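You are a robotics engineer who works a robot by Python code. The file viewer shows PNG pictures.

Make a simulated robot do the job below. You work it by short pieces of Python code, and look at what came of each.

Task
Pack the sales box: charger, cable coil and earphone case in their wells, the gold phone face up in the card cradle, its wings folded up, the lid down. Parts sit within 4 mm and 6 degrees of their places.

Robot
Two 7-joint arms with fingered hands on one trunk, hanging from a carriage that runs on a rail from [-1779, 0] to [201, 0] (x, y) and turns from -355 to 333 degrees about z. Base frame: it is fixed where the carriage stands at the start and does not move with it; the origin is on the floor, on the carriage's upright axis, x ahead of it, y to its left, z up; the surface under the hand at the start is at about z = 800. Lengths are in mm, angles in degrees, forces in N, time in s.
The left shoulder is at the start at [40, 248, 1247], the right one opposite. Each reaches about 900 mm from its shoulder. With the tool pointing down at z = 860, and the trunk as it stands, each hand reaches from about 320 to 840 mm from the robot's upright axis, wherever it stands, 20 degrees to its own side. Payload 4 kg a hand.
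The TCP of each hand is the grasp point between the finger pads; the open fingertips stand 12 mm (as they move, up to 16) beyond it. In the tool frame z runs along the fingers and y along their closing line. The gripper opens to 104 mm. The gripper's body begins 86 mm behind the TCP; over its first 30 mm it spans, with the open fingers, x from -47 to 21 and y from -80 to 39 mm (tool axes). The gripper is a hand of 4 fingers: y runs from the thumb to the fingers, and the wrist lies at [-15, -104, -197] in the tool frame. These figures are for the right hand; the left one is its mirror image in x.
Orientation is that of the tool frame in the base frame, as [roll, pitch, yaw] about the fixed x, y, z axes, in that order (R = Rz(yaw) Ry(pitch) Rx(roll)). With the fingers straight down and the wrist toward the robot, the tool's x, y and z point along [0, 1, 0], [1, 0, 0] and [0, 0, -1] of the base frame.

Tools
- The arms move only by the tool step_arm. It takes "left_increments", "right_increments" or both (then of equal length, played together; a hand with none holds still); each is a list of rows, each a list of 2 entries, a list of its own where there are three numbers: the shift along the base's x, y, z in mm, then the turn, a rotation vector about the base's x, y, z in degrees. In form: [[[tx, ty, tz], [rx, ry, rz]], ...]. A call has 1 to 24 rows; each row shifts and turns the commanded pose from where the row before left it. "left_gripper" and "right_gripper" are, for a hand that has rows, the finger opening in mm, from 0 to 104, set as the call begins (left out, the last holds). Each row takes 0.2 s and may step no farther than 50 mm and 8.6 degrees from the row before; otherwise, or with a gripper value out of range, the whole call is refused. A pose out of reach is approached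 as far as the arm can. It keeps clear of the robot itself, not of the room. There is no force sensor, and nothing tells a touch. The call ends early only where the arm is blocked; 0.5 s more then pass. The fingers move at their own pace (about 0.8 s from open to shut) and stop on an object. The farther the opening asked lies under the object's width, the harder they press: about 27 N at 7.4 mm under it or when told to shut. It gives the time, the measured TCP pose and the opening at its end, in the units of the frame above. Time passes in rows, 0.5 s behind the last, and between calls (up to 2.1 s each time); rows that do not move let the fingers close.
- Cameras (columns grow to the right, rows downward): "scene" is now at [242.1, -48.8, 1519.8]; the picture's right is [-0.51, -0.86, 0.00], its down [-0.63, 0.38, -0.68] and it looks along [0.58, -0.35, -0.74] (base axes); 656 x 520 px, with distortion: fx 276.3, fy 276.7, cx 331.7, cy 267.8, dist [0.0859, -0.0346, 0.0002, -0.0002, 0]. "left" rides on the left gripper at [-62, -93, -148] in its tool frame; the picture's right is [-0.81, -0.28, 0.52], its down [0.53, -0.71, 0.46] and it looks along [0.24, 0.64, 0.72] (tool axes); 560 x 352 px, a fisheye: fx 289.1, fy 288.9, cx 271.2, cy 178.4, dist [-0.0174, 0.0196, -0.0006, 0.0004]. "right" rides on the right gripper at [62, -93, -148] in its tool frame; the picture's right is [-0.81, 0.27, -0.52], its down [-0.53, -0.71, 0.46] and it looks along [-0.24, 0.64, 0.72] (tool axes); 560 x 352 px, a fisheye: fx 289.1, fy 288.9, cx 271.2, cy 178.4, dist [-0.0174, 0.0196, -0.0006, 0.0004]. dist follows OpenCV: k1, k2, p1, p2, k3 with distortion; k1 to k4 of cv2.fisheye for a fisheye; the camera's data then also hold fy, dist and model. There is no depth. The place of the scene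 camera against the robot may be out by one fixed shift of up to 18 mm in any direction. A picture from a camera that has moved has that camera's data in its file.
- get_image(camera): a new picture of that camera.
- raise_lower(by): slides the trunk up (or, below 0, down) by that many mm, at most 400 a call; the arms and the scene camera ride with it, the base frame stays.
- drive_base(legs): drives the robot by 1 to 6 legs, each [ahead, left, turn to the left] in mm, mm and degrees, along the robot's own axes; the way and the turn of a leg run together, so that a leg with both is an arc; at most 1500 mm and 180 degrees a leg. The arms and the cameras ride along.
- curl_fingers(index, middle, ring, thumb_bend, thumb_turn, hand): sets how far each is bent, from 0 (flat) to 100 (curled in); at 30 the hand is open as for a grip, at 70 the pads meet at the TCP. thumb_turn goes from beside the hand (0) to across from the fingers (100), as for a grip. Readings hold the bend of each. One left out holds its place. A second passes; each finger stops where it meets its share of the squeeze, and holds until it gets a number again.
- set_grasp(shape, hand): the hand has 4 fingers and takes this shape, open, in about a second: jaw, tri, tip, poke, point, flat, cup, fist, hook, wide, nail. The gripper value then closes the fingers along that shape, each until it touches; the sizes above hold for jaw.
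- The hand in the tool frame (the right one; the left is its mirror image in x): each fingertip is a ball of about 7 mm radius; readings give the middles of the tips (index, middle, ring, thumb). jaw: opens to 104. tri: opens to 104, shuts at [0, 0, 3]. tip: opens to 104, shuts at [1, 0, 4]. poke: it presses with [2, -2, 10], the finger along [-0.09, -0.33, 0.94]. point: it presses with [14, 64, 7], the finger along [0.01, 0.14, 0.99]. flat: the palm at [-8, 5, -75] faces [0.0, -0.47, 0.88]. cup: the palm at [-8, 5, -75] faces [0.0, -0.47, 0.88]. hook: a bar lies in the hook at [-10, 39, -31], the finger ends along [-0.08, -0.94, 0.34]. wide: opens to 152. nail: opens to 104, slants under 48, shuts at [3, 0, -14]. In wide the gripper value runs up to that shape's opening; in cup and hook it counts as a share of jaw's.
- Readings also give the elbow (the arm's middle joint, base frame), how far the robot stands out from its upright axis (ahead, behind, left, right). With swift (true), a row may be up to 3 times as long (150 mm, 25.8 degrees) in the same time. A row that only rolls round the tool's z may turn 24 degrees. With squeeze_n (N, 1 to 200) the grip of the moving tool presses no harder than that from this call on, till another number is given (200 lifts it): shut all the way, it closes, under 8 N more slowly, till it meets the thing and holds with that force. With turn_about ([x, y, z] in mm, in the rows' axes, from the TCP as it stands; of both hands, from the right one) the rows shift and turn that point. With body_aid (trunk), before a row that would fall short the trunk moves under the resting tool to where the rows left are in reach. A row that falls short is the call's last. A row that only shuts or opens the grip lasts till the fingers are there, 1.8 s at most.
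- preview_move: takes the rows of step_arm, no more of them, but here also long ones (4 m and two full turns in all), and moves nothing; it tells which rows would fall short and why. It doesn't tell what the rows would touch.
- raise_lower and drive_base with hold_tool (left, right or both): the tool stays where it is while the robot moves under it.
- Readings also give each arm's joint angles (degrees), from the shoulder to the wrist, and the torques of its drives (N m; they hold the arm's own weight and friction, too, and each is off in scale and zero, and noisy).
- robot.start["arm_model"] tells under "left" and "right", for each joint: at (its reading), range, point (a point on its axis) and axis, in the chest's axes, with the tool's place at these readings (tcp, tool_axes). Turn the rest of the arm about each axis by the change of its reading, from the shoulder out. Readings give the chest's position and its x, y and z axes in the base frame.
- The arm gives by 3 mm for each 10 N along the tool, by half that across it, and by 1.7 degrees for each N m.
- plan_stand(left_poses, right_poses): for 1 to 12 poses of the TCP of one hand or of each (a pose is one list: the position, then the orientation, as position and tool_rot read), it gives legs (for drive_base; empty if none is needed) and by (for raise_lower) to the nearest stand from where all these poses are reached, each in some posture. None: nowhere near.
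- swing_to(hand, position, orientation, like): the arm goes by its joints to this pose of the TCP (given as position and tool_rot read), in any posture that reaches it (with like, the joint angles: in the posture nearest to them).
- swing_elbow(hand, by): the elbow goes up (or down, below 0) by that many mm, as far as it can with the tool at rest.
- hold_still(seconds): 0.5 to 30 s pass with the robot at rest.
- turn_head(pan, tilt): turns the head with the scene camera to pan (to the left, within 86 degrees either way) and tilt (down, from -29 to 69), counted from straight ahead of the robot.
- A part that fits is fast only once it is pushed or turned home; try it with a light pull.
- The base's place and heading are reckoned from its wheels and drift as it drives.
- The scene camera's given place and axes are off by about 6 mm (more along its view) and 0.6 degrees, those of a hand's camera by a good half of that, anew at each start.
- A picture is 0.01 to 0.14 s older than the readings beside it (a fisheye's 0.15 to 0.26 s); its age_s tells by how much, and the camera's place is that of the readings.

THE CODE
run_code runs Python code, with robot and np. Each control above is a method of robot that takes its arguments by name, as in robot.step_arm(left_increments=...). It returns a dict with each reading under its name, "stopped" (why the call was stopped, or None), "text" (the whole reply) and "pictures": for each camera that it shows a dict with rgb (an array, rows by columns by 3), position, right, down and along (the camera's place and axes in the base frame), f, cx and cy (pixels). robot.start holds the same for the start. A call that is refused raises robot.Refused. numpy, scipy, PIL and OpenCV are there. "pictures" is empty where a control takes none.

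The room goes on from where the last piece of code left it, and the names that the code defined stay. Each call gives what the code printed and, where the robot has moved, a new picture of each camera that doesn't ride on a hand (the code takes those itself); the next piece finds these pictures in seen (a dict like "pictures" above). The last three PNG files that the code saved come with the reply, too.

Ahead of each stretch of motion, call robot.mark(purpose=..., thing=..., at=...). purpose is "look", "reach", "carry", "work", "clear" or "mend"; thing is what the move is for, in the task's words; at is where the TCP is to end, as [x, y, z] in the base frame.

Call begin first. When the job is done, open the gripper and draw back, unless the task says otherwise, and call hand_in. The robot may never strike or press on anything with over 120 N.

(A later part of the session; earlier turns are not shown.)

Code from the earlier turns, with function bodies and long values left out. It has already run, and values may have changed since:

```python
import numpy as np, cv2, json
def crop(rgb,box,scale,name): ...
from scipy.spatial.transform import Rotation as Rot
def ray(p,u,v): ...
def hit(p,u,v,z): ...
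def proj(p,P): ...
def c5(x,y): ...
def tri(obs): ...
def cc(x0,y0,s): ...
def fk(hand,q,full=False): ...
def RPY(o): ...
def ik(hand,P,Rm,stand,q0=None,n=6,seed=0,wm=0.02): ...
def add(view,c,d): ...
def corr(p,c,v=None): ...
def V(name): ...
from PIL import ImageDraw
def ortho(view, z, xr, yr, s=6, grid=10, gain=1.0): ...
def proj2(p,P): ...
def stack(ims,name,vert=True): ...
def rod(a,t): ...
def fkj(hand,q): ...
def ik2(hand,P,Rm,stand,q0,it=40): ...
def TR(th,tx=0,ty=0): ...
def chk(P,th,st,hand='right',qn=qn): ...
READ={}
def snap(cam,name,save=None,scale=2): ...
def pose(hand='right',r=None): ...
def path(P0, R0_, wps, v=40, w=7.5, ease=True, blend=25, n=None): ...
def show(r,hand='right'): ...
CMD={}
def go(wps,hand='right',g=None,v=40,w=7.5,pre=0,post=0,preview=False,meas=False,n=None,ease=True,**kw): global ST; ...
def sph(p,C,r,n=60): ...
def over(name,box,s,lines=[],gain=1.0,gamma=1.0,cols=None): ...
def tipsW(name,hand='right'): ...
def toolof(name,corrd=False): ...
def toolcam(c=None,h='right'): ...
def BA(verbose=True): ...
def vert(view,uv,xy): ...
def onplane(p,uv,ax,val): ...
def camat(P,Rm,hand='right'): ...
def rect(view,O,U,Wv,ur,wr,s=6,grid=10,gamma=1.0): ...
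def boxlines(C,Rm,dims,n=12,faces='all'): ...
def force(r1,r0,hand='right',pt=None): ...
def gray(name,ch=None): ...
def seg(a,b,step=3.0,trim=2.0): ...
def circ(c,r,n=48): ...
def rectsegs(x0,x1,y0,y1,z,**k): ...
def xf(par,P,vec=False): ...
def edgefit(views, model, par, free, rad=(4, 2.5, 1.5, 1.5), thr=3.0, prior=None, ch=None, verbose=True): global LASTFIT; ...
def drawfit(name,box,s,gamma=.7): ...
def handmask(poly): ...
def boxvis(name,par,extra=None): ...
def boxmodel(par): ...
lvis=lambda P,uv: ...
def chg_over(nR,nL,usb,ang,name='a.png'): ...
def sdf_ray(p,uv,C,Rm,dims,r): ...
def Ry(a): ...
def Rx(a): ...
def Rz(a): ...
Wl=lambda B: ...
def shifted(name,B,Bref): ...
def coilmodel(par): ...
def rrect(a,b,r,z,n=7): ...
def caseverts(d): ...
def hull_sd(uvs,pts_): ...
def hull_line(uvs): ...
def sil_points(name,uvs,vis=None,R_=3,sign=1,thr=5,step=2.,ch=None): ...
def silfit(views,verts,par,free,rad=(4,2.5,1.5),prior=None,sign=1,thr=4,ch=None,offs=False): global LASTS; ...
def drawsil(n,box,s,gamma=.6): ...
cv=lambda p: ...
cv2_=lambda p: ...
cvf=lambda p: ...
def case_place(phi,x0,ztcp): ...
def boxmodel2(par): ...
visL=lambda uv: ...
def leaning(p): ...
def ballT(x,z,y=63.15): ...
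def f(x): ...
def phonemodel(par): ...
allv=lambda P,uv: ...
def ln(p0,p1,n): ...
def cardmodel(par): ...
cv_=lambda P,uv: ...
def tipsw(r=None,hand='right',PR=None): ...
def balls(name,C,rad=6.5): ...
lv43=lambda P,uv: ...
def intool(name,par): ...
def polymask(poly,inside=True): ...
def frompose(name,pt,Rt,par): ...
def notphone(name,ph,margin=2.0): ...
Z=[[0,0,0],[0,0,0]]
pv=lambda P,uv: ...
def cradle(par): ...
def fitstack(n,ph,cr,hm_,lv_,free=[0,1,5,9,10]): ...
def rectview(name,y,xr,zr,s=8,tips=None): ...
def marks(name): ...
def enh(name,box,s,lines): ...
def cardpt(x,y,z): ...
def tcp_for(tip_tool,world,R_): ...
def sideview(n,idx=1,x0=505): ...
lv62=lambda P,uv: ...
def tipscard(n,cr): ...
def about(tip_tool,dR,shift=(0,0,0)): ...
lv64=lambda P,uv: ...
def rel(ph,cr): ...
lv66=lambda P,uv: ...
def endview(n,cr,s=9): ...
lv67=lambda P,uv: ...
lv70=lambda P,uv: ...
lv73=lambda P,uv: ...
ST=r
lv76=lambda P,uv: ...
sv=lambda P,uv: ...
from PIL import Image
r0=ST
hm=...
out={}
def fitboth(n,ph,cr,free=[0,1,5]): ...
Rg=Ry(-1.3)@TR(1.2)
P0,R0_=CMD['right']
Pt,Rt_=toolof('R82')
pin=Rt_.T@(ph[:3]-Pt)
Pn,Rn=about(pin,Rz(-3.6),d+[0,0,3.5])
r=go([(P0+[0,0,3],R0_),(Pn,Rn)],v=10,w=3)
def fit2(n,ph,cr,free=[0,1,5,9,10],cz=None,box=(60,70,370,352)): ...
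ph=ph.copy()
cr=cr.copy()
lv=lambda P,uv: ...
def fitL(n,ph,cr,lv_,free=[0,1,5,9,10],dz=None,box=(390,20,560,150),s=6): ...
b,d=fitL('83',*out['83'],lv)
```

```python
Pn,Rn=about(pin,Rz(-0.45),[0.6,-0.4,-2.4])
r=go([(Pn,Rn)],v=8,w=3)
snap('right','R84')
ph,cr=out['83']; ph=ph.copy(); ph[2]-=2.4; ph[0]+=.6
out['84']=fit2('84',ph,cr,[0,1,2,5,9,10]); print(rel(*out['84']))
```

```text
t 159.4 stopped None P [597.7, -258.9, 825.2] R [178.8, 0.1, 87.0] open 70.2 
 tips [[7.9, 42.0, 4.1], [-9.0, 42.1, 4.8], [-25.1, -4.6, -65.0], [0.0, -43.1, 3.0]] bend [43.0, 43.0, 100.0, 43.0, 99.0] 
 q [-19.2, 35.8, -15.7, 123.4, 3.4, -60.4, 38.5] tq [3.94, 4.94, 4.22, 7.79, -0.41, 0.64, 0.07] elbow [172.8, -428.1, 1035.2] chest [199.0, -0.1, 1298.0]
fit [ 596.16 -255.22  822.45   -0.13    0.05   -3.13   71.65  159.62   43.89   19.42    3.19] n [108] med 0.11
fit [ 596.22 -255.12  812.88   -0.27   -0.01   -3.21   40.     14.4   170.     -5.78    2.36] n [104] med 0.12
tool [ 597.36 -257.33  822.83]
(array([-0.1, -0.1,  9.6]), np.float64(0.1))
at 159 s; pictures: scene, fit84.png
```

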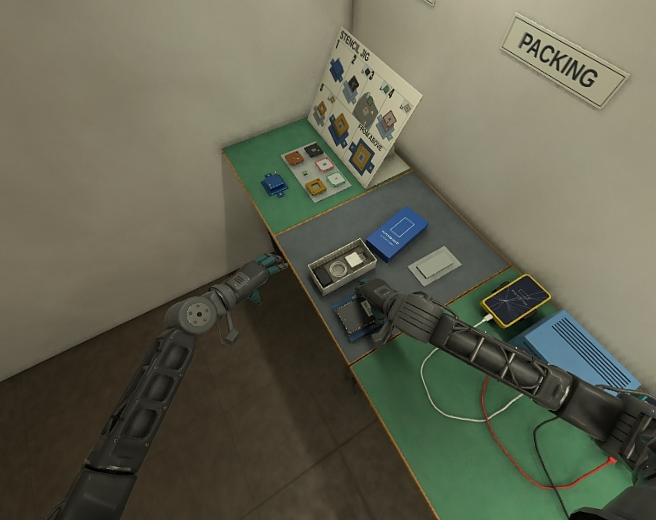

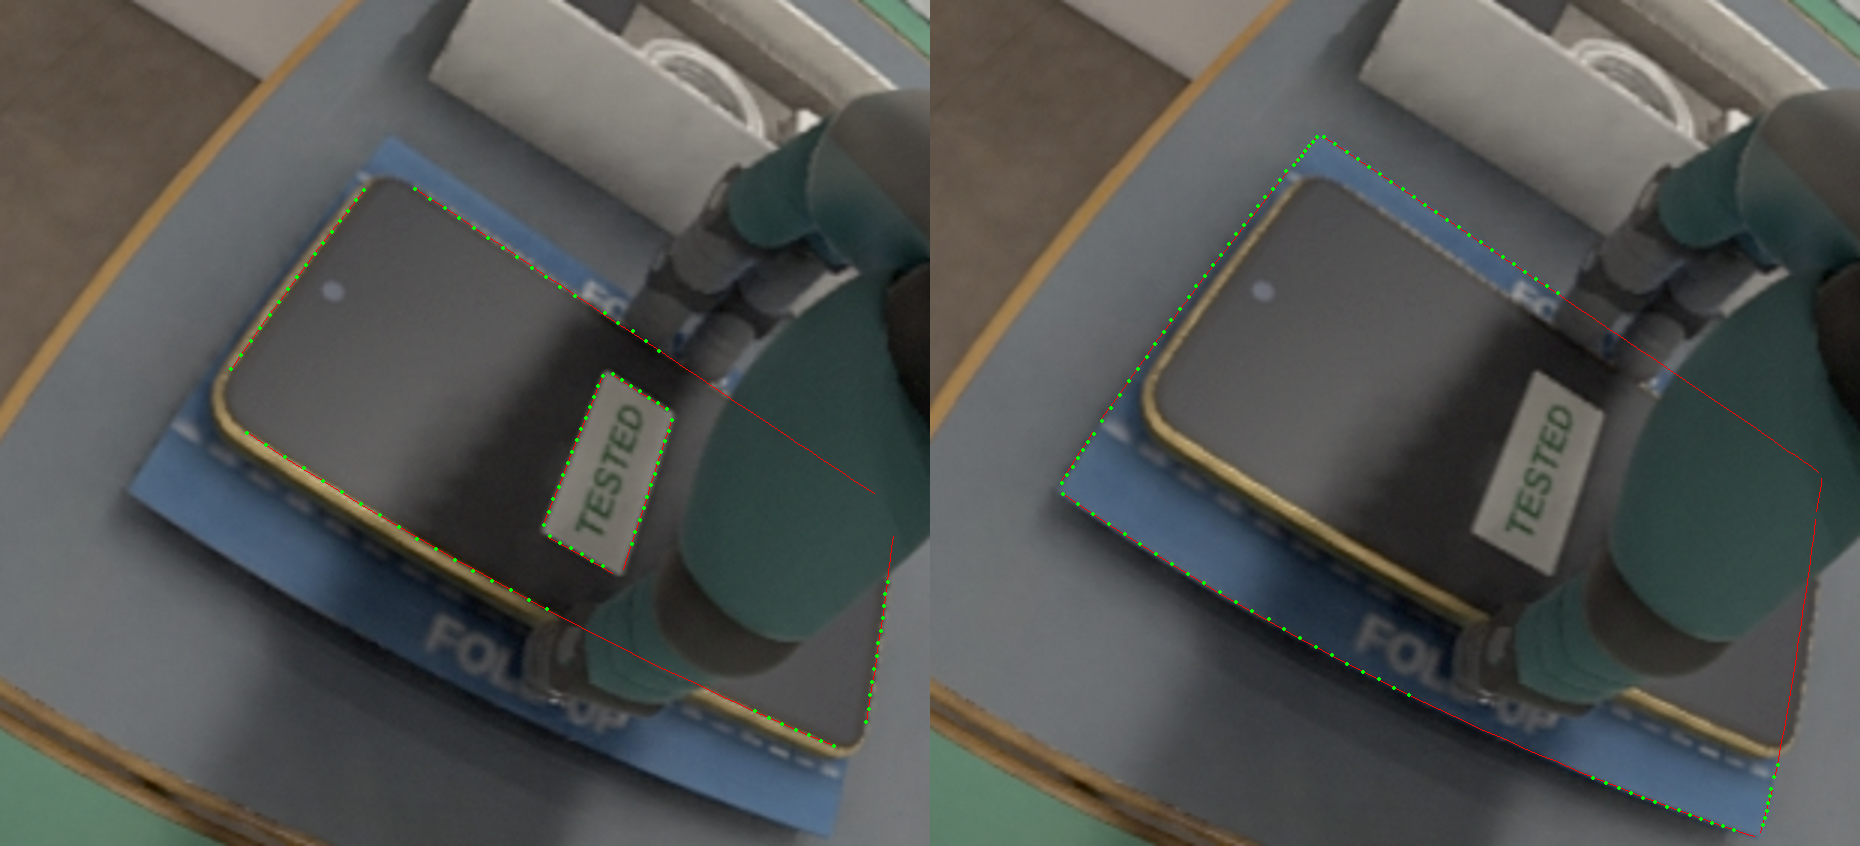

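```python
Cc0=np.array([596.5,-257.0,813.5]); yawc=-3.0
def go2(L,R,gl=None,gr=None,n=8,preview=False,ease=True,pre=0,post=0,**kw):
    global ST
    a={}
    for hand,w,g in (('left',L,gl),('right',R,gr)):
        if w is None: continue
        P0,R0_=CMD[hand]; a[hand+'_increments']=[Z]*pre+(path(P0,R0_,w,1000,8.0,n=n,ease=ease) if w else [Z]*n)+[Z]*post
        if g is not None and not preview: a[hand+'_gripper']=g
    if preview:
        r=robot.preview_move(**a); print(r['text']); return r
    r=robot.step_arm(**a,**kw); ST=r
    for hand,w in (('left',L),('right',R)):
        if w: CMD[hand]=(np.array(w[-1][0],float),w[-1][1])
        if w is not None: show(r,hand)
    return r
RL=TR(-85,-30); print(RL.round(2))
ptL=np.array([-2,-2,10.])
Lh=tcp_for(ptL,cardpt(2,42,8.6+18),RL); print(Lh)
thumb=np.array([0,-54.,1.0])
Rn38=Rz(yawc)@Ry(-38)@TR(0)
P0,R0_=CMD['right']
Rw=[(P0+[0,0,12],R0_),(tcp_for(thumb,cardpt(-70,-15,10),Rn38),Rn38)]
print(Rw[1][0])
Lw=[((700,-130,885),TR(-76,-27)),(Lh,RL)]
r=go2(Lw,Rw,n=12,preview=True)
```

```text
[[ 1.    0.08  0.04]
 [ 0.09 -0.86 -0.5 ]
 [ 0.    0.5  -0.87]]
[ 602.4  -211.73  849.76]
[ 567.69 -270.51  857.53]
every row is in reach
left fingertips at the last pose, as now bent (base frame): [[601.0, -264.0, 877.0], [618.0, -264.0, 877.0], [635.0, -261.0, 881.0], [598.0, -162.0, 820.0]]
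right fingertips at the last pose, as now bent (base frame): [[603.0, -266.0, 881.0], [602.0, -283.0, 881.0], [522.0, -294.0, 906.0], [535.0, -270.0, 829.0]]
at 159 s; pictures: scene
```

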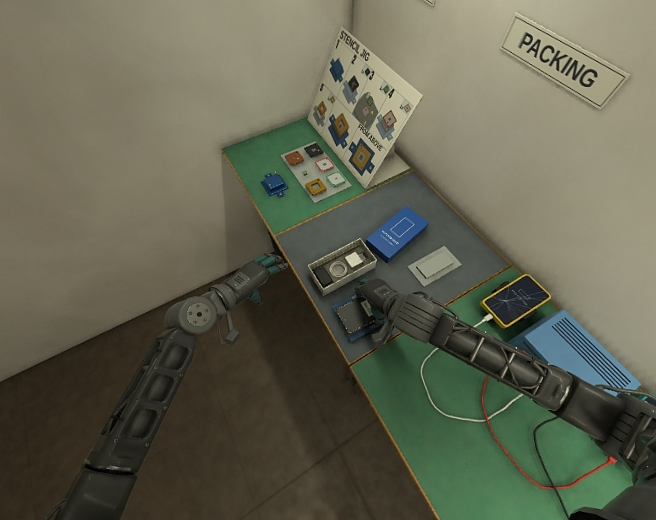

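```python
robot.mark(purpose="reach",thing="near wing of the card cradle (left finger to hold the phone down)",at=Rw[1][0].round().tolist())
ST=robot.set_grasp(shape='poke',hand='left'); show(ST,'left')
r=go2(Lw,Rw,gr=92,n=12,pre=1,squeeze_n=40)
snap('right','R85','a.png');snap('left','L85','b.png')
print(tipsw(),tipsw(hand='left'))
```

```text
t 161.0 stopped None P [774.0, -61.9, 860.2] R [155.8, -0.1, 23.8] open 0.0 
 tips [[-1.3, 6.1, 4.8], [8.9, -3.1, -43.2], [24.8, -7.2, -50.7], [-11.0, 0.3, -37.3]] bend [66.0, 90.0, 92.0, 100.0, 94.0] 
 q [37.1, 17.7, -55.7, 72.4, 81.7, -32.9, -49.5] tq [16.72, -1.64, 5.08, 7.31, 0.37, 0.43, -0.1] elbow [445.2, 323.4, 1057.0] chest [199.0, -0.0, 1297.9]
t 164.8 stopped None P [602.5, -212.3, 849.1] R [149.9, -0.2, 5.0] open 0.0 
 tips [[-3.4, -0.7, 2.9], [8.8, -4.7, -47.0], [25.1, -7.6, -54.9], [-6.4, -3.4, -40.2]] bend [71.0, 93.0, 95.0, 100.0, 100.0] 
 q [28.7, 8.9, -64.5, 80.1, 79.8, -31.7, -56.6] tq [13.54, -6.16, 4.3, 8.36, 0.23, 0.45, 0.07] elbow [408.7, 269.7, 1019.6] chest [198.7, 0.1, 1297.2]
t 164.8 stopped None P [566.9, -271.5, 857.8] R [142.1, -0.1, 87.1] open 93.9 
 tips [[9.3, 52.4, 4.0], [-9.2, 52.1, 4.1], [-24.7, -6.8, -54.4], [-0.1, -54.2, 2.5]] bend [34.0, 34.0, 95.0, 33.0, 98.0] 
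 q [-46.3, 6.5, 1.8, 124.4, -49.6, -5.6, 56.8] tq [-2.74, 1.7, 0.64, 8.88, -0.01, 0.56, 0.03] elbow [24.7, -283.7, 1052.3] chest [198.7, 0.1, 1297.2]
[[ 611.12 -264.48  886.85]
 [ 610.01 -282.95  886.55]
 [ 526.91 -294.27  896.51]
 [ 525.72 -269.45  822.53]] [[ 599.2  -213.44  846.23]
 [ 608.72 -184.01  887.44]
 [ 624.38 -176.15  892.87]
 [ 594.   -189.85  882.15]]
at 165 s; pictures: scene, a.png, b.png
```

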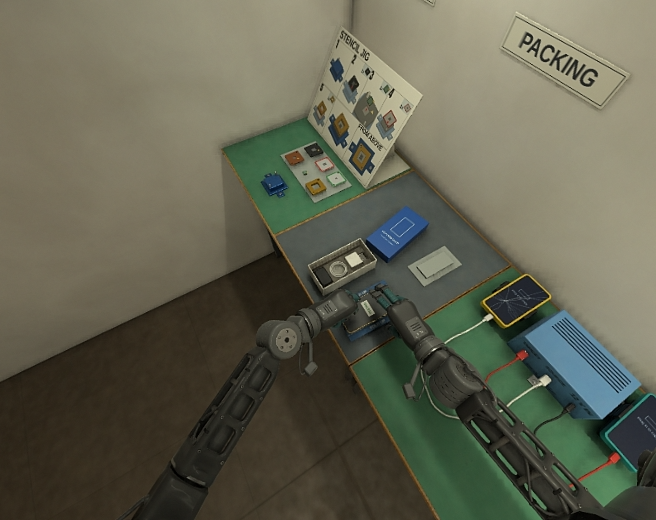

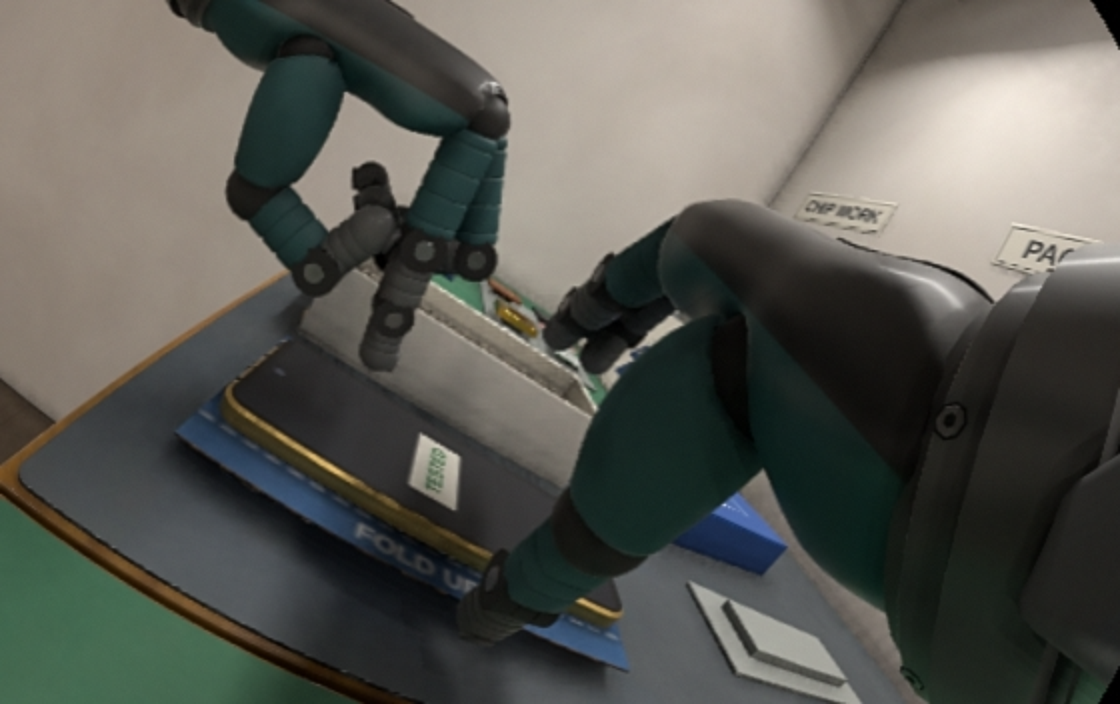

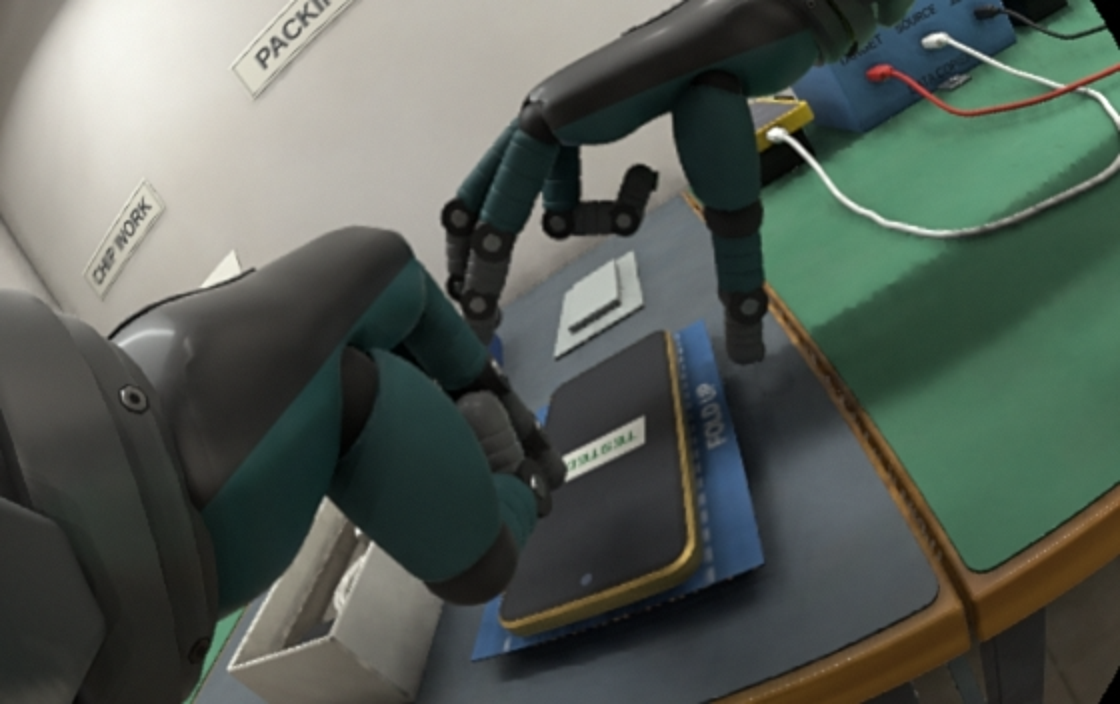

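```python
hmL=handmask([(0,140),(170,110),(215,112),(250,170),(288,235),(282,260),(262,275),(258,300),(215,302),(160,250),(110,310),(0,352)])
def thumbmaskL(n,extra=None):
    T=tipsw(READ['L'+n]); uv=proj2(V('L'+n),T[3:4])[0]
    return lambda u:~((np.abs(u[:,0]-uv[0])<14)&(u[:,1]<uv[1]+14))
def fitL2(n,ph,cr,mask,free=[0,1,5,9,10],box=(220,130,420,345),s=4,rad=(5,3,1.5,1.0)):
    b=edgefit({'L'+n:lambda P,uv:mask(uv)},phonemodel,ph,[0,1,2,3,4,5],rad=rad,ch=(1,0,0))
    c0=cr.copy(); Rm=Rot.from_euler('xyz',b[3:6],degrees=True).as_matrix(); c0[:3]=b[:3]+Rm@[0,0,-8.5]; c0[3:6]=b[3:6]
    npl=notphone('L'+n,b); f1=drawfit('L'+n,box,s)
    d=edgefit({'L'+n:lambda P,uv:mask(uv)&npl(uv)},cradle,c0,free,rad=(4,3,2,1.2),ch=(-1,0,1)); f2=drawfit('L'+n,box,s)
    stack([f1,f2],'fitL'+n+'.png',False); return b,d
ph,cr=out['84']; ph=ph.copy(); ph[1]=-257; cr=cr.copy(); cr[9:11]=0
tm=thumbmaskL('85'); b,d=fitL2('85',ph,cr,lambda uv:hmL(uv)&tm(uv)); print(rel(b,d)); out['L85']=(b,d)
T=tipsw(READ['L85']); rectview('L85',T[3][1],(500,580),(795,875),10,[T[3]]).save('a.png')
```

```text
fit [ 597.71 -257.38  820.36   -0.04    0.31   -3.37   71.65  159.62   43.89   19.42    3.19] n [103] med 0.1
fit [ 597.68 -258.    811.86   -0.04    0.31   -3.31   40.     14.4   170.     -6.     -3.59] n [102] med 0.15
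(array([-0.1,  0.6,  8.5]), np.float64(-0.1))
at 165 s; pictures: fitL85.png, a.png
```

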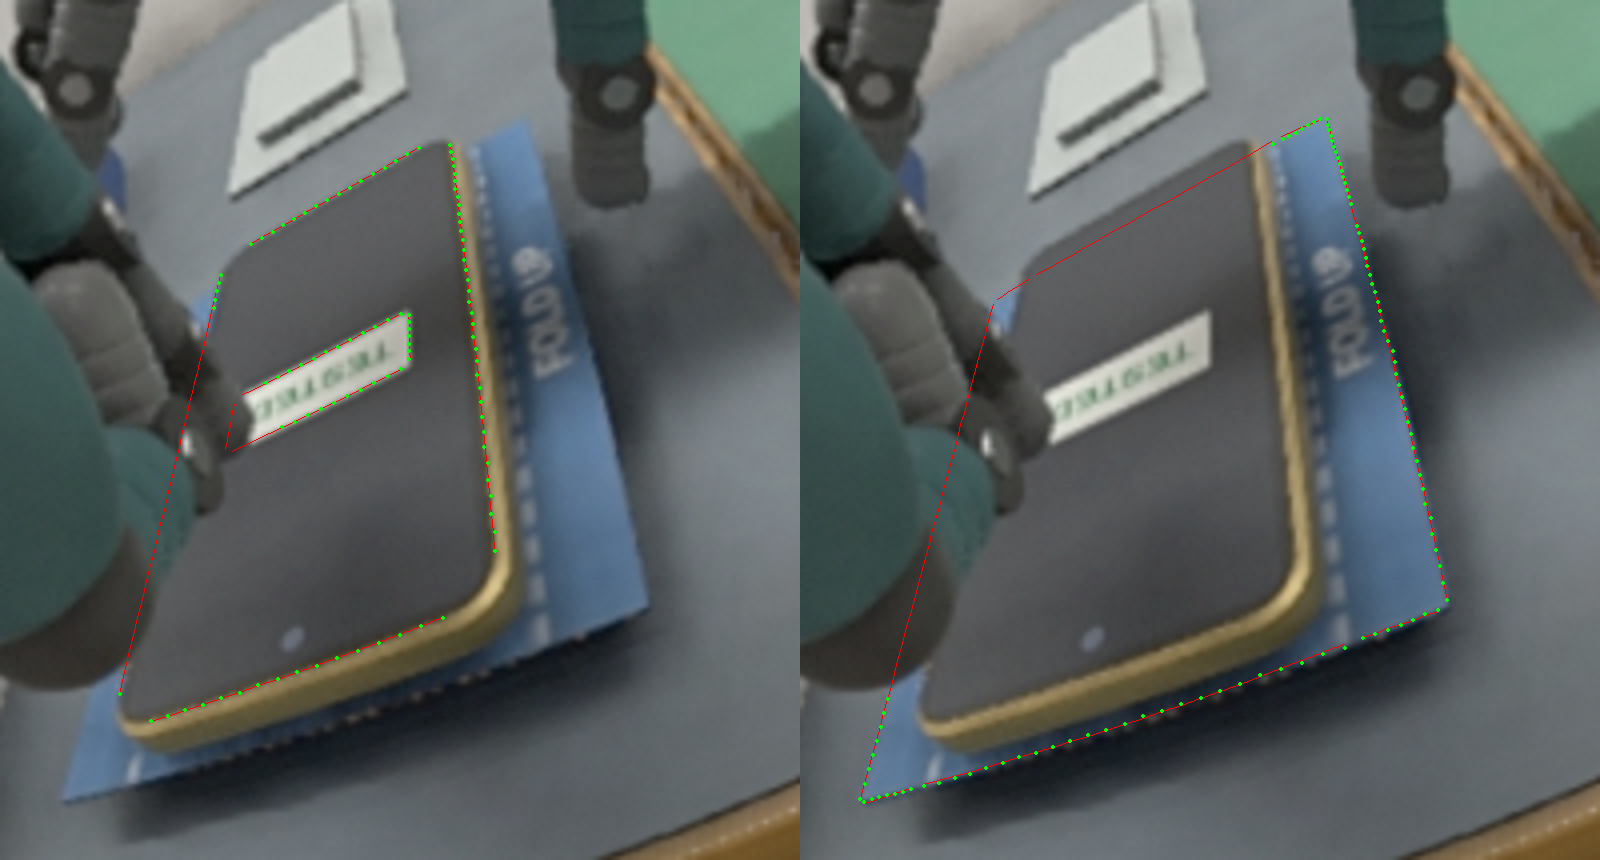

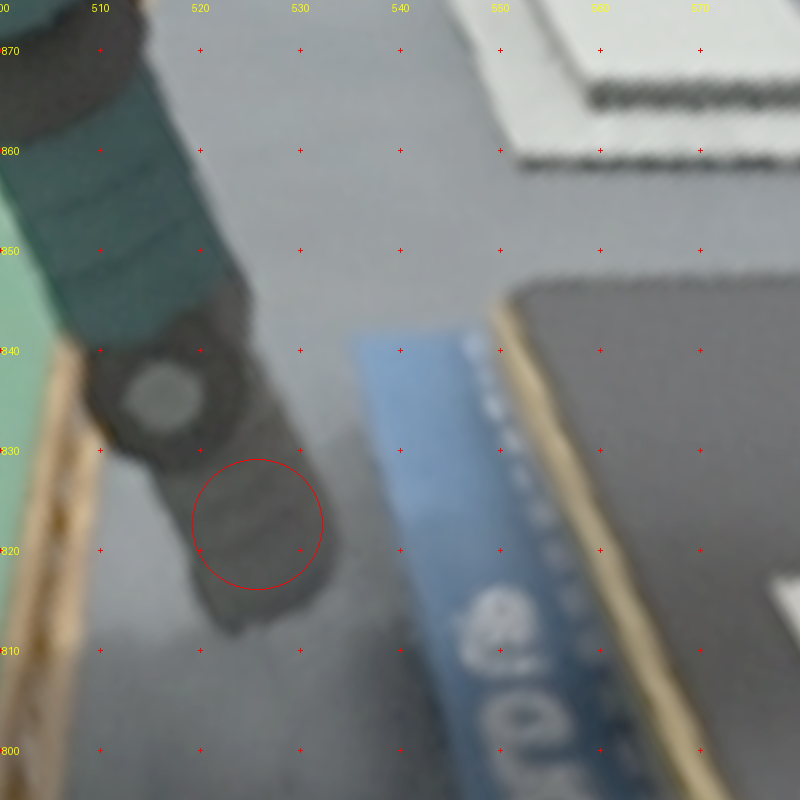

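```python
rfree=ST
PL,_=CMD['left']; PR,_=CMD['right']
r=go2([(PL+[0,0,-17],RL),(PL+[0,-1.2,-23.5],RL)],[(PR+[5,0,-10],Rn38),(PR+[6,0,-12],Rn38)],n=7)
print(force(r,rfree,'left')[0],force(r,rfree,'right')[0]); print(tipsw(),tipsw(hand='left')[0])
snap('right','R86','b.png');snap('left','L86')
def nearview(n,prev,mask=None,free=[0,1,5,9,10]):
    tm=thumbmaskL(n); mk=mask or hmL
    b,d=fitL2(n,*prev,lambda uv:mk(uv)&tm(uv),free=free); print(rel(b,d)); out['L'+n]=(b,d)
    T=tipsw(READ['L'+n]); Rm=Rot.from_euler('xyz',d[3:6],degrees=True).as_matrix(); yy=((T[3]-d[:3])@Rm)[1]
    s=12; p=V('L'+n); O=d[:3]+Rm@[0,yy,0]
    U,W=np.meshgrid(np.arange(-85,-25,1/s),np.arange(40,-20,-1/s)); P=O+U.reshape(-1,1)*Rm[:,0]+W.reshape(-1,1)*Rm[:,2]
    uv=proj2(p,P).astype(np.float32).reshape(*U.shape,2); im=cv2.remap(p['rgb'],uv[...,0],uv[...,1],cv2.INTER_CUBIC); im=Image.fromarray((255*(im/255.)**.5).astype(np.uint8)); dr=ImageDraw.Draw(im)
    f=lambda u,w:((u+85)*s,(40-w)*s)
    for u in range(-80,-25,5):
        if u%10==0: dr.text((f(u,39)[0]-8,2),str(u),fill=(255,255,0))
        for w in range(-15,40,5): a=f(u,w); dr.ellipse([a[0]-1,a[1]-1,a[0]+1,a[1]+1],fill=(255,0,0))
    for w in range(-10,40,10): dr.text((2,f(0,w)[1]-5),str(w),fill=(255,255,0))
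    ang=np.radians(d[9]); dr.line([f(-25,0),f(-40,0),f(-40-14.4*np.cos(ang),14.4*np.sin(ang))],fill=(0,255,0)); dr.line([f(-85,-12),f(-25,-12)],fill=(0,255,255))
    dr.line([f(-25,8.6),f(-36.75,8.6),f(-36.75,0)],fill=(255,200,0))
    t=(T[3]-d[:3])@Rm; print('thumb reading in card',t.round(1)); im.save('a.png'); return b,d
b,d=nearview('86',out['L85'])
```

```text
t 166.7 stopped None P [603.6, -212.1, 827.3] R [150.0, -0.2, 4.9] open 0.0 
 tips [[-3.4, -0.7, 2.9], [8.8, -4.7, -47.0], [25.1, -7.6, -54.9], [-5.8, -3.4, -40.7]] bend [71.0, 93.0, 95.0, 100.0, 100.0] 
 q [27.5, 7.2, -63.8, 75.7, 83.7, -31.4, -63.4] tq [11.36, -5.14, 2.9, 6.17, 0.09, 0.13, -0.17] elbow [403.4, 262.3, 1013.4] chest [198.7, 0.2, 1297.2]
t 166.7 stopped None P [573.3, -271.3, 845.9] R [142.1, -0.1, 87.1] open 93.9 
 tips [[9.3, 52.4, 4.0], [-9.2, 52.1, 4.1], [-24.7, -6.8, -54.4], [-0.1, -54.2, 2.5]] bend [34.0, 34.0, 95.0, 33.0, 98.0] 
 q [-44.3, 5.3, 2.0, 121.5, -50.0, -4.2, 56.3] tq [-2.6, 1.02, 0.66, 8.72, -0.05, 0.6, 0.03] elbow [33.1, -279.0, 1041.9] chest [198.7, 0.2, 1297.2]
[-0.16  2.3   5.58] [-0.67 -0.26  0.5 ]
[[ 617.52 -264.28  874.95]
 [ 616.41 -282.75  874.65]
 [ 533.31 -294.07  884.61]
 [ 532.12 -269.25  810.63]] [ 600.29 -213.23  824.43]
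fit [ 596.9  -255.38  820.56    0.05    0.15   -2.85   71.65  159.62   43.89   19.42    3.19] n [91] med 0.1
fit [ 596.98 -256.18  812.06    0.05    0.15   -2.93   40.     14.4   170.     -5.48   -4.53] n [88] med 0.2
(array([-0.1,  0.8,  8.5]), np.float64(0.1))
thumb reading in card [-64.1 -16.4  -1.6]
at 167 s; pictures: scene, b.png, fitL86.png, a.png
```

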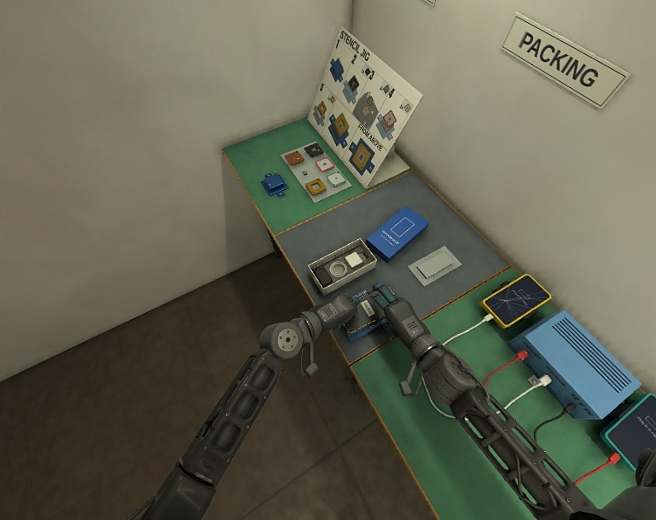

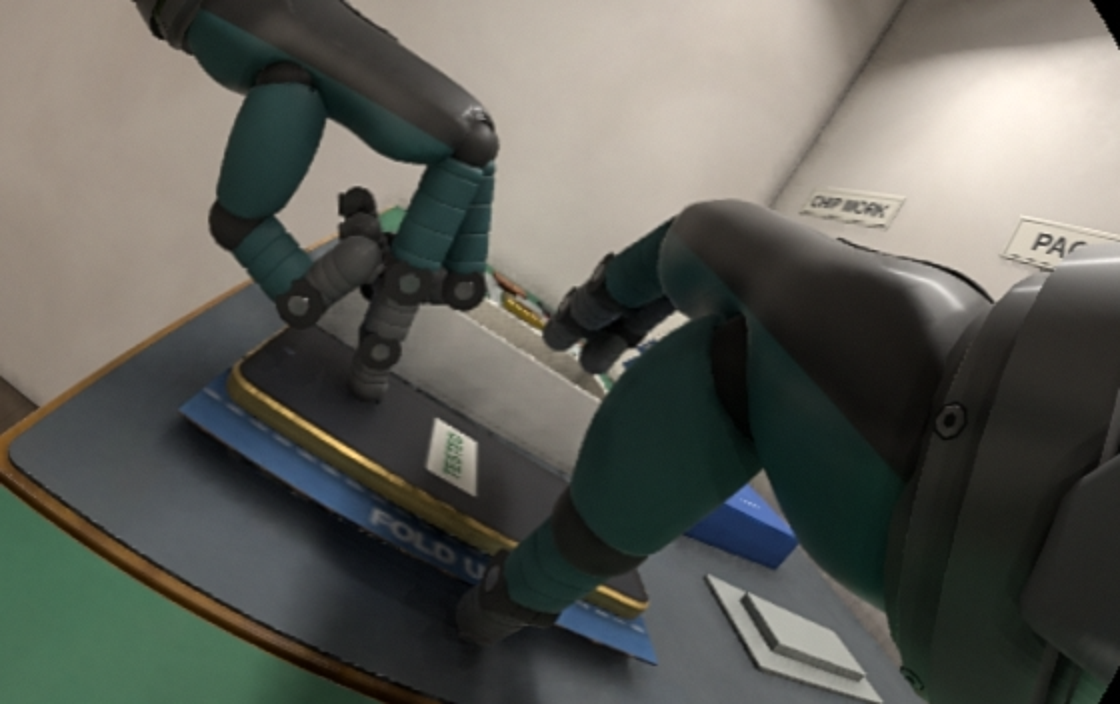

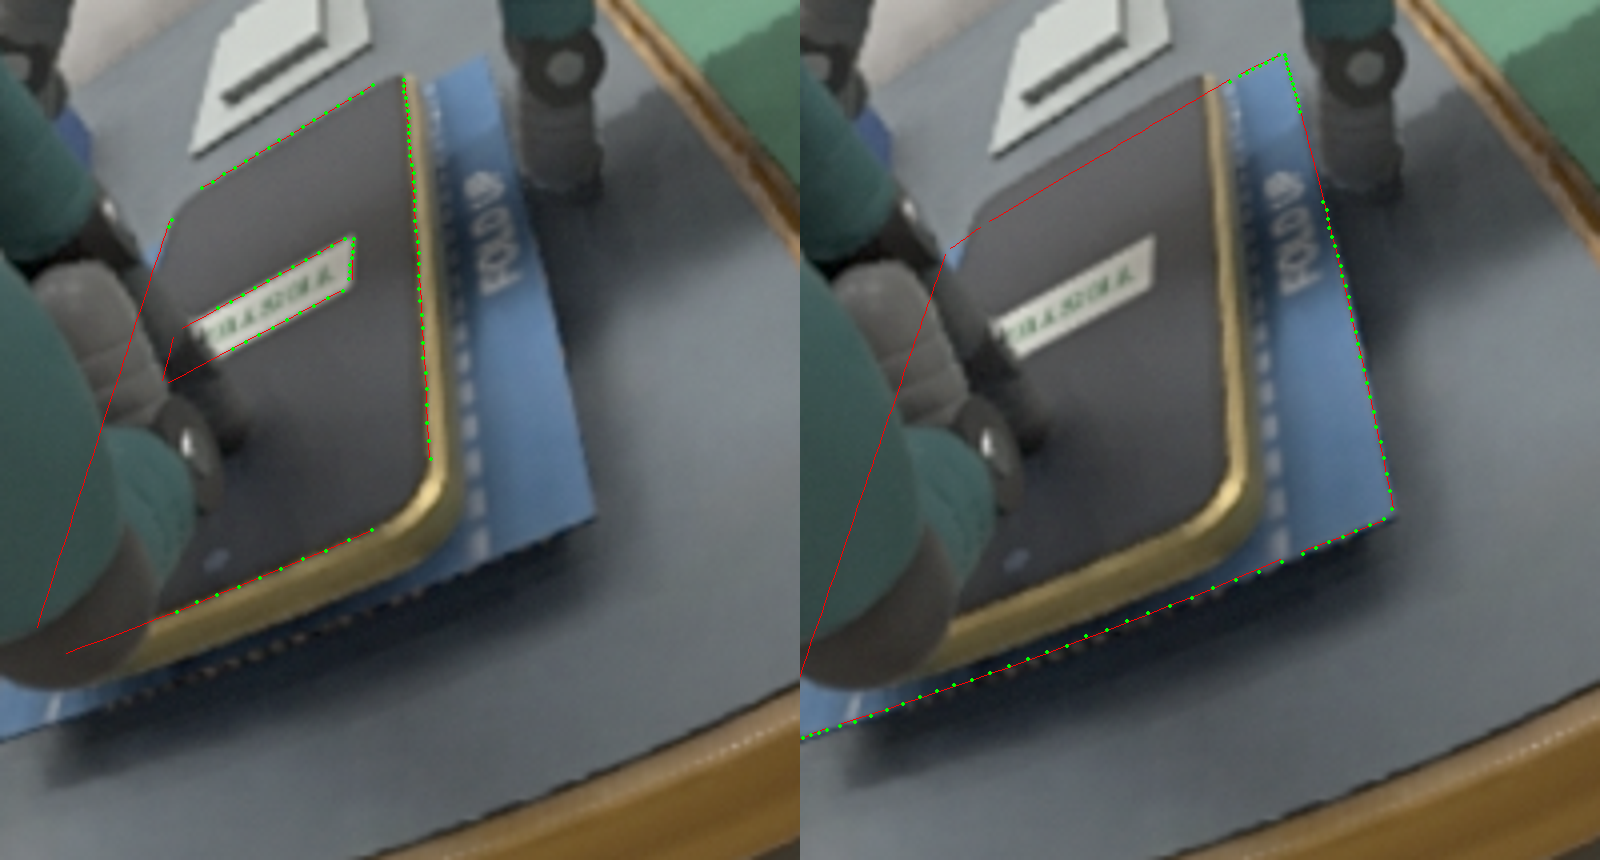

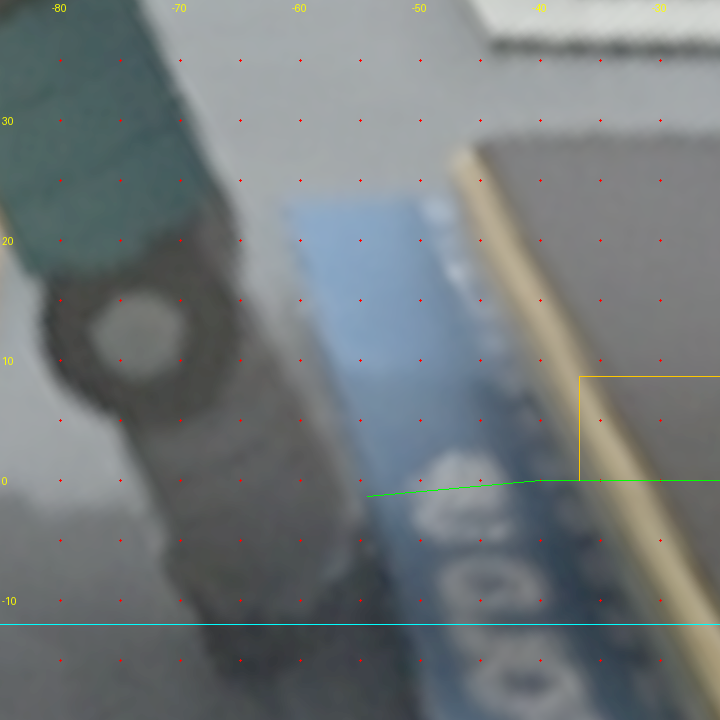

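```python
robot.mark(purpose="work",thing="near wing of the card cradle, folding it up",at=[590,-260,858])
PL,_=CMD['left']; PR,_=CMD['right']; Rk=Rz(-3)
PR0=PR+Rk@[0,12,0]
r=go2([(PL+[0,-1.2,-5.5],RL)],[(PR0+Rk@[0.5,0,0],Rn38)],n=3)
print(force(r,rfree,'left')[0])
r=go([(PR0+Rk@[u,0,w],Rn38) for u,w in ((2.5,0),(3.2,2.5),(4.4,5),(6.7,8.2))],v=2.0)
print(force(r,rfree,'left')[0],force(r,rfree,'right')[0])
snap('right','R87','b.png');snap('left','L87')
b,d=out['L86']; d=d.copy(); d[9]=40
b,d=nearview('87',(b,d))
```

```text
t 168.4 stopped None P [603.5, -215.4, 828.0] R [149.7, -0.2, 4.9] open 0.0 
 tips [[-2.0, -0.5, 3.2], [8.8, -4.7, -47.0], [25.1, -7.6, -54.9], [-5.8, -3.4, -40.7]] bend [71.0, 93.0, 95.0, 100.0, 100.0] 
 q [27.3, 6.8, -63.6, 75.3, 84.1, -31.3, -64.1] tq [9.62, -3.71, 1.31, 4.26, -0.5, -0.21, -0.2] elbow [402.1, 258.3, 1014.0] chest [199.0, 0.3, 1297.2]
t 168.4 stopped None P [572.7, -261.0, 845.7] R [142.1, -0.1, 87.1] open 93.9 
 tips [[9.3, 52.4, 4.0], [-9.2, 52.1, 4.1], [-24.7, -6.8, -54.4], [-0.1, -54.2, 2.5]] bend [34.0, 34.0, 95.0, 33.0, 98.0] 
 q [-44.3, 3.6, 1.1, 121.6, -50.9, -4.2, 55.3] tq [-2.75, 1.22, 0.75, 8.87, 0.01, 0.71, 0.07] elbow [32.9, -268.5, 1043.7] chest [199.0, 0.3, 1297.2]
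[-0.19  3.5  10.74]
t 170.5 stopped None P [581.6, -259.8, 853.3] R [142.1, -0.2, 87.0] open 92.6 
 tips [[9.3, 52.4, 4.0], [-9.2, 52.1, 4.1], [-24.7, -6.8, -54.4], [0.5, -53.4, 2.7]] bend [34.0, 34.0, 95.0, 34.0, 98.0] 
 q [-43.5, 6.2, -0.2, 122.8, -49.4, -7.4, 55.3] tq [-2.24, 0.98, 0.8, 8.46, -0.11, 0.68, 0.04] elbow [36.9, -282.1, 1043.0] chest [199.0, 0.1, 1297.2]
[ 0.11  2.69 10.31] [-2.33 -0.54  1.33]
fit [ 596.22 -256.11  822.05    0.09    0.13   -2.8    71.65  159.62   43.89   19.42    3.19] n [90] med 0.1
fit [ 596.12 -256.75  813.55    0.09    0.13   -3.04   40.     14.4   170.     -2.95   -5.45] n [68] med 0.21
(array([0. , 0.7, 8.5]), np.float64(0.2))
thumb reading in card [-54.8  -3.2   4.7]
at 171 s; pictures: scene, b.png, fitL87.png, a.png
```

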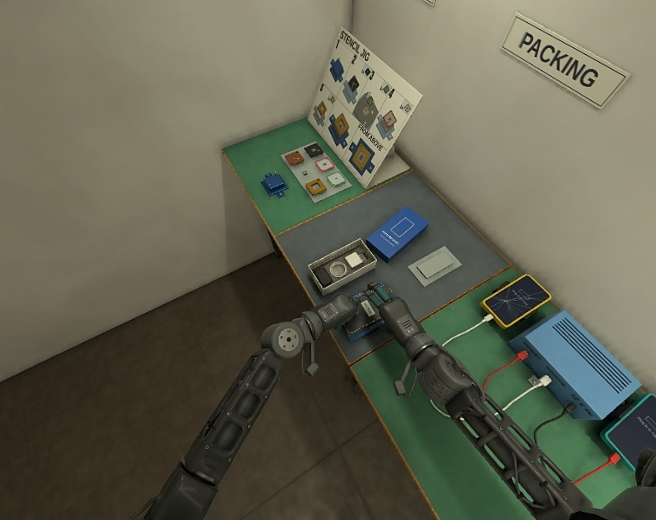

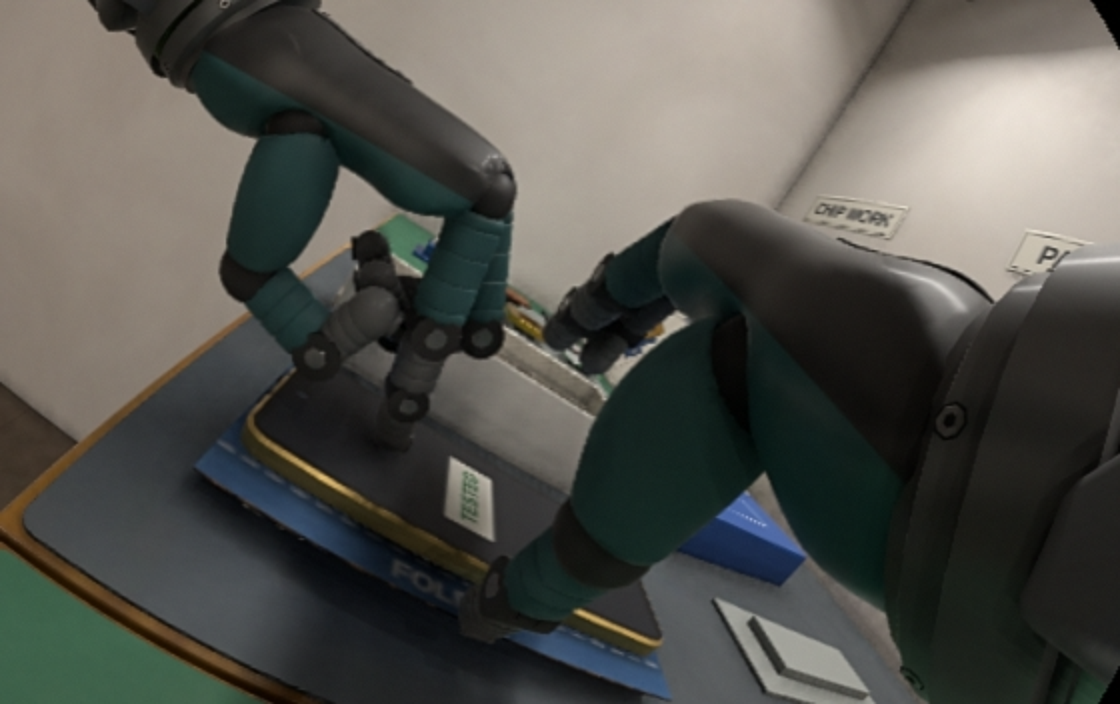

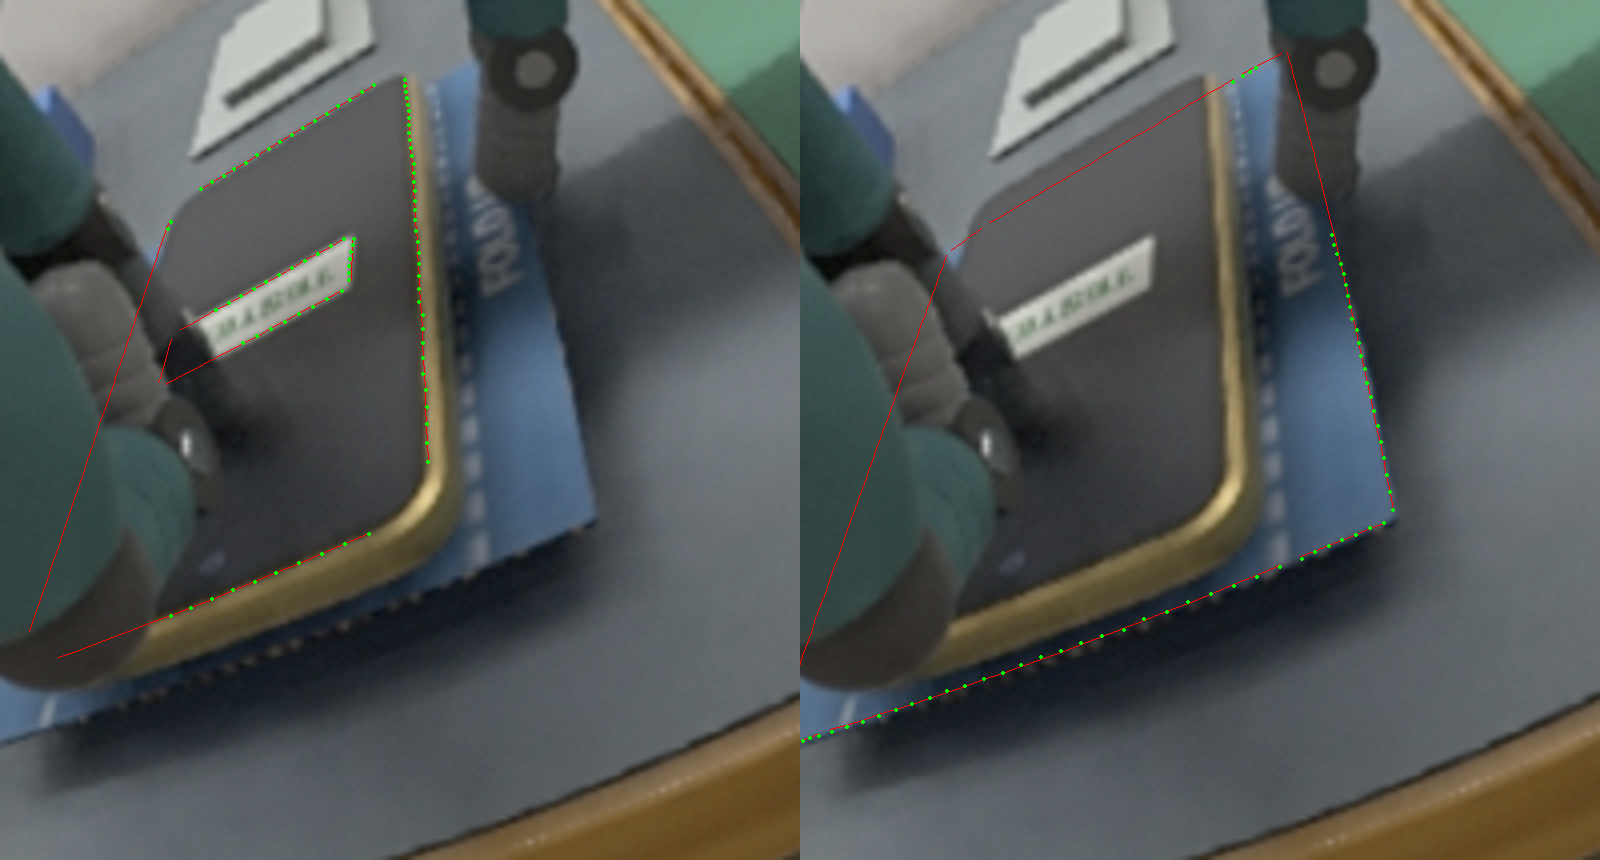

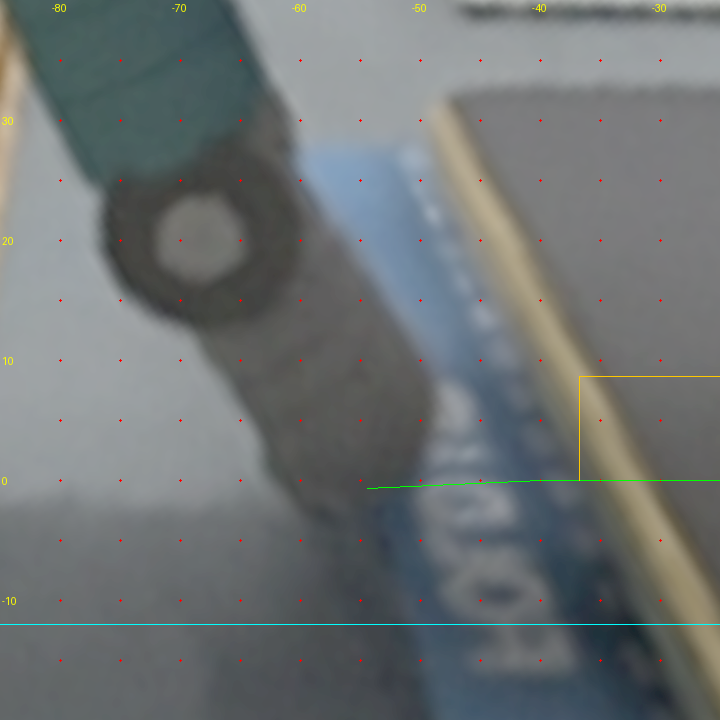

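```python
robot.mark(purpose="mend",thing="near wing of the card cradle, getting the thumb under it",at=(PR0+Rk@[4,0,-2]).round().tolist())
r=go([(PR0+Rk@[u,0,w],Rn38) for u,w in ((0.5,6),(-0.5,-2.0))],v=5.0)
rlow=r; print(force(r,rfree,'right')[0])
snap('left','L88')
b,d=out['L86']; b,d=nearview('88',(b,d))
```

```text
t 172.1 stopped None P [573.5, -260.7, 844.8] R [142.1, -0.1, 87.0] open 92.7 
 tips [[9.3, 52.4, 4.0], [-9.2, 52.1, 4.1], [-24.7, -6.8, -54.4], [0.5, -53.4, 2.7]] bend [34.0, 34.0, 95.0, 34.0, 98.0] 
 q [-44.4, 3.2, 1.1, 121.5, -50.7, -3.9, 54.8] tq [-3.65, 0.92, 0.21, 7.57, 0.03, 0.36, 0.04] elbow [31.3, -267.3, 1045.3] chest [199.2, -0.3, 1297.2]
[ 0.22 -0.73  2.46]
fit [ 595.89 -256.04  821.7     0.09    0.13   -2.9    71.65  159.62   43.89   19.42    3.19] n [90] med 0.1
fit [ 596.01 -256.75  813.2     0.09    0.13   -2.92   40.     14.4   170.     -5.72   -5.34] n [89] med 0.2
(array([-0.2,  0.7,  8.5]), np.float64(0.0))
thumb reading in card [-62.7  -4.5  -3.5]
at 172 s; pictures: scene, fitL88.png, a.png
```

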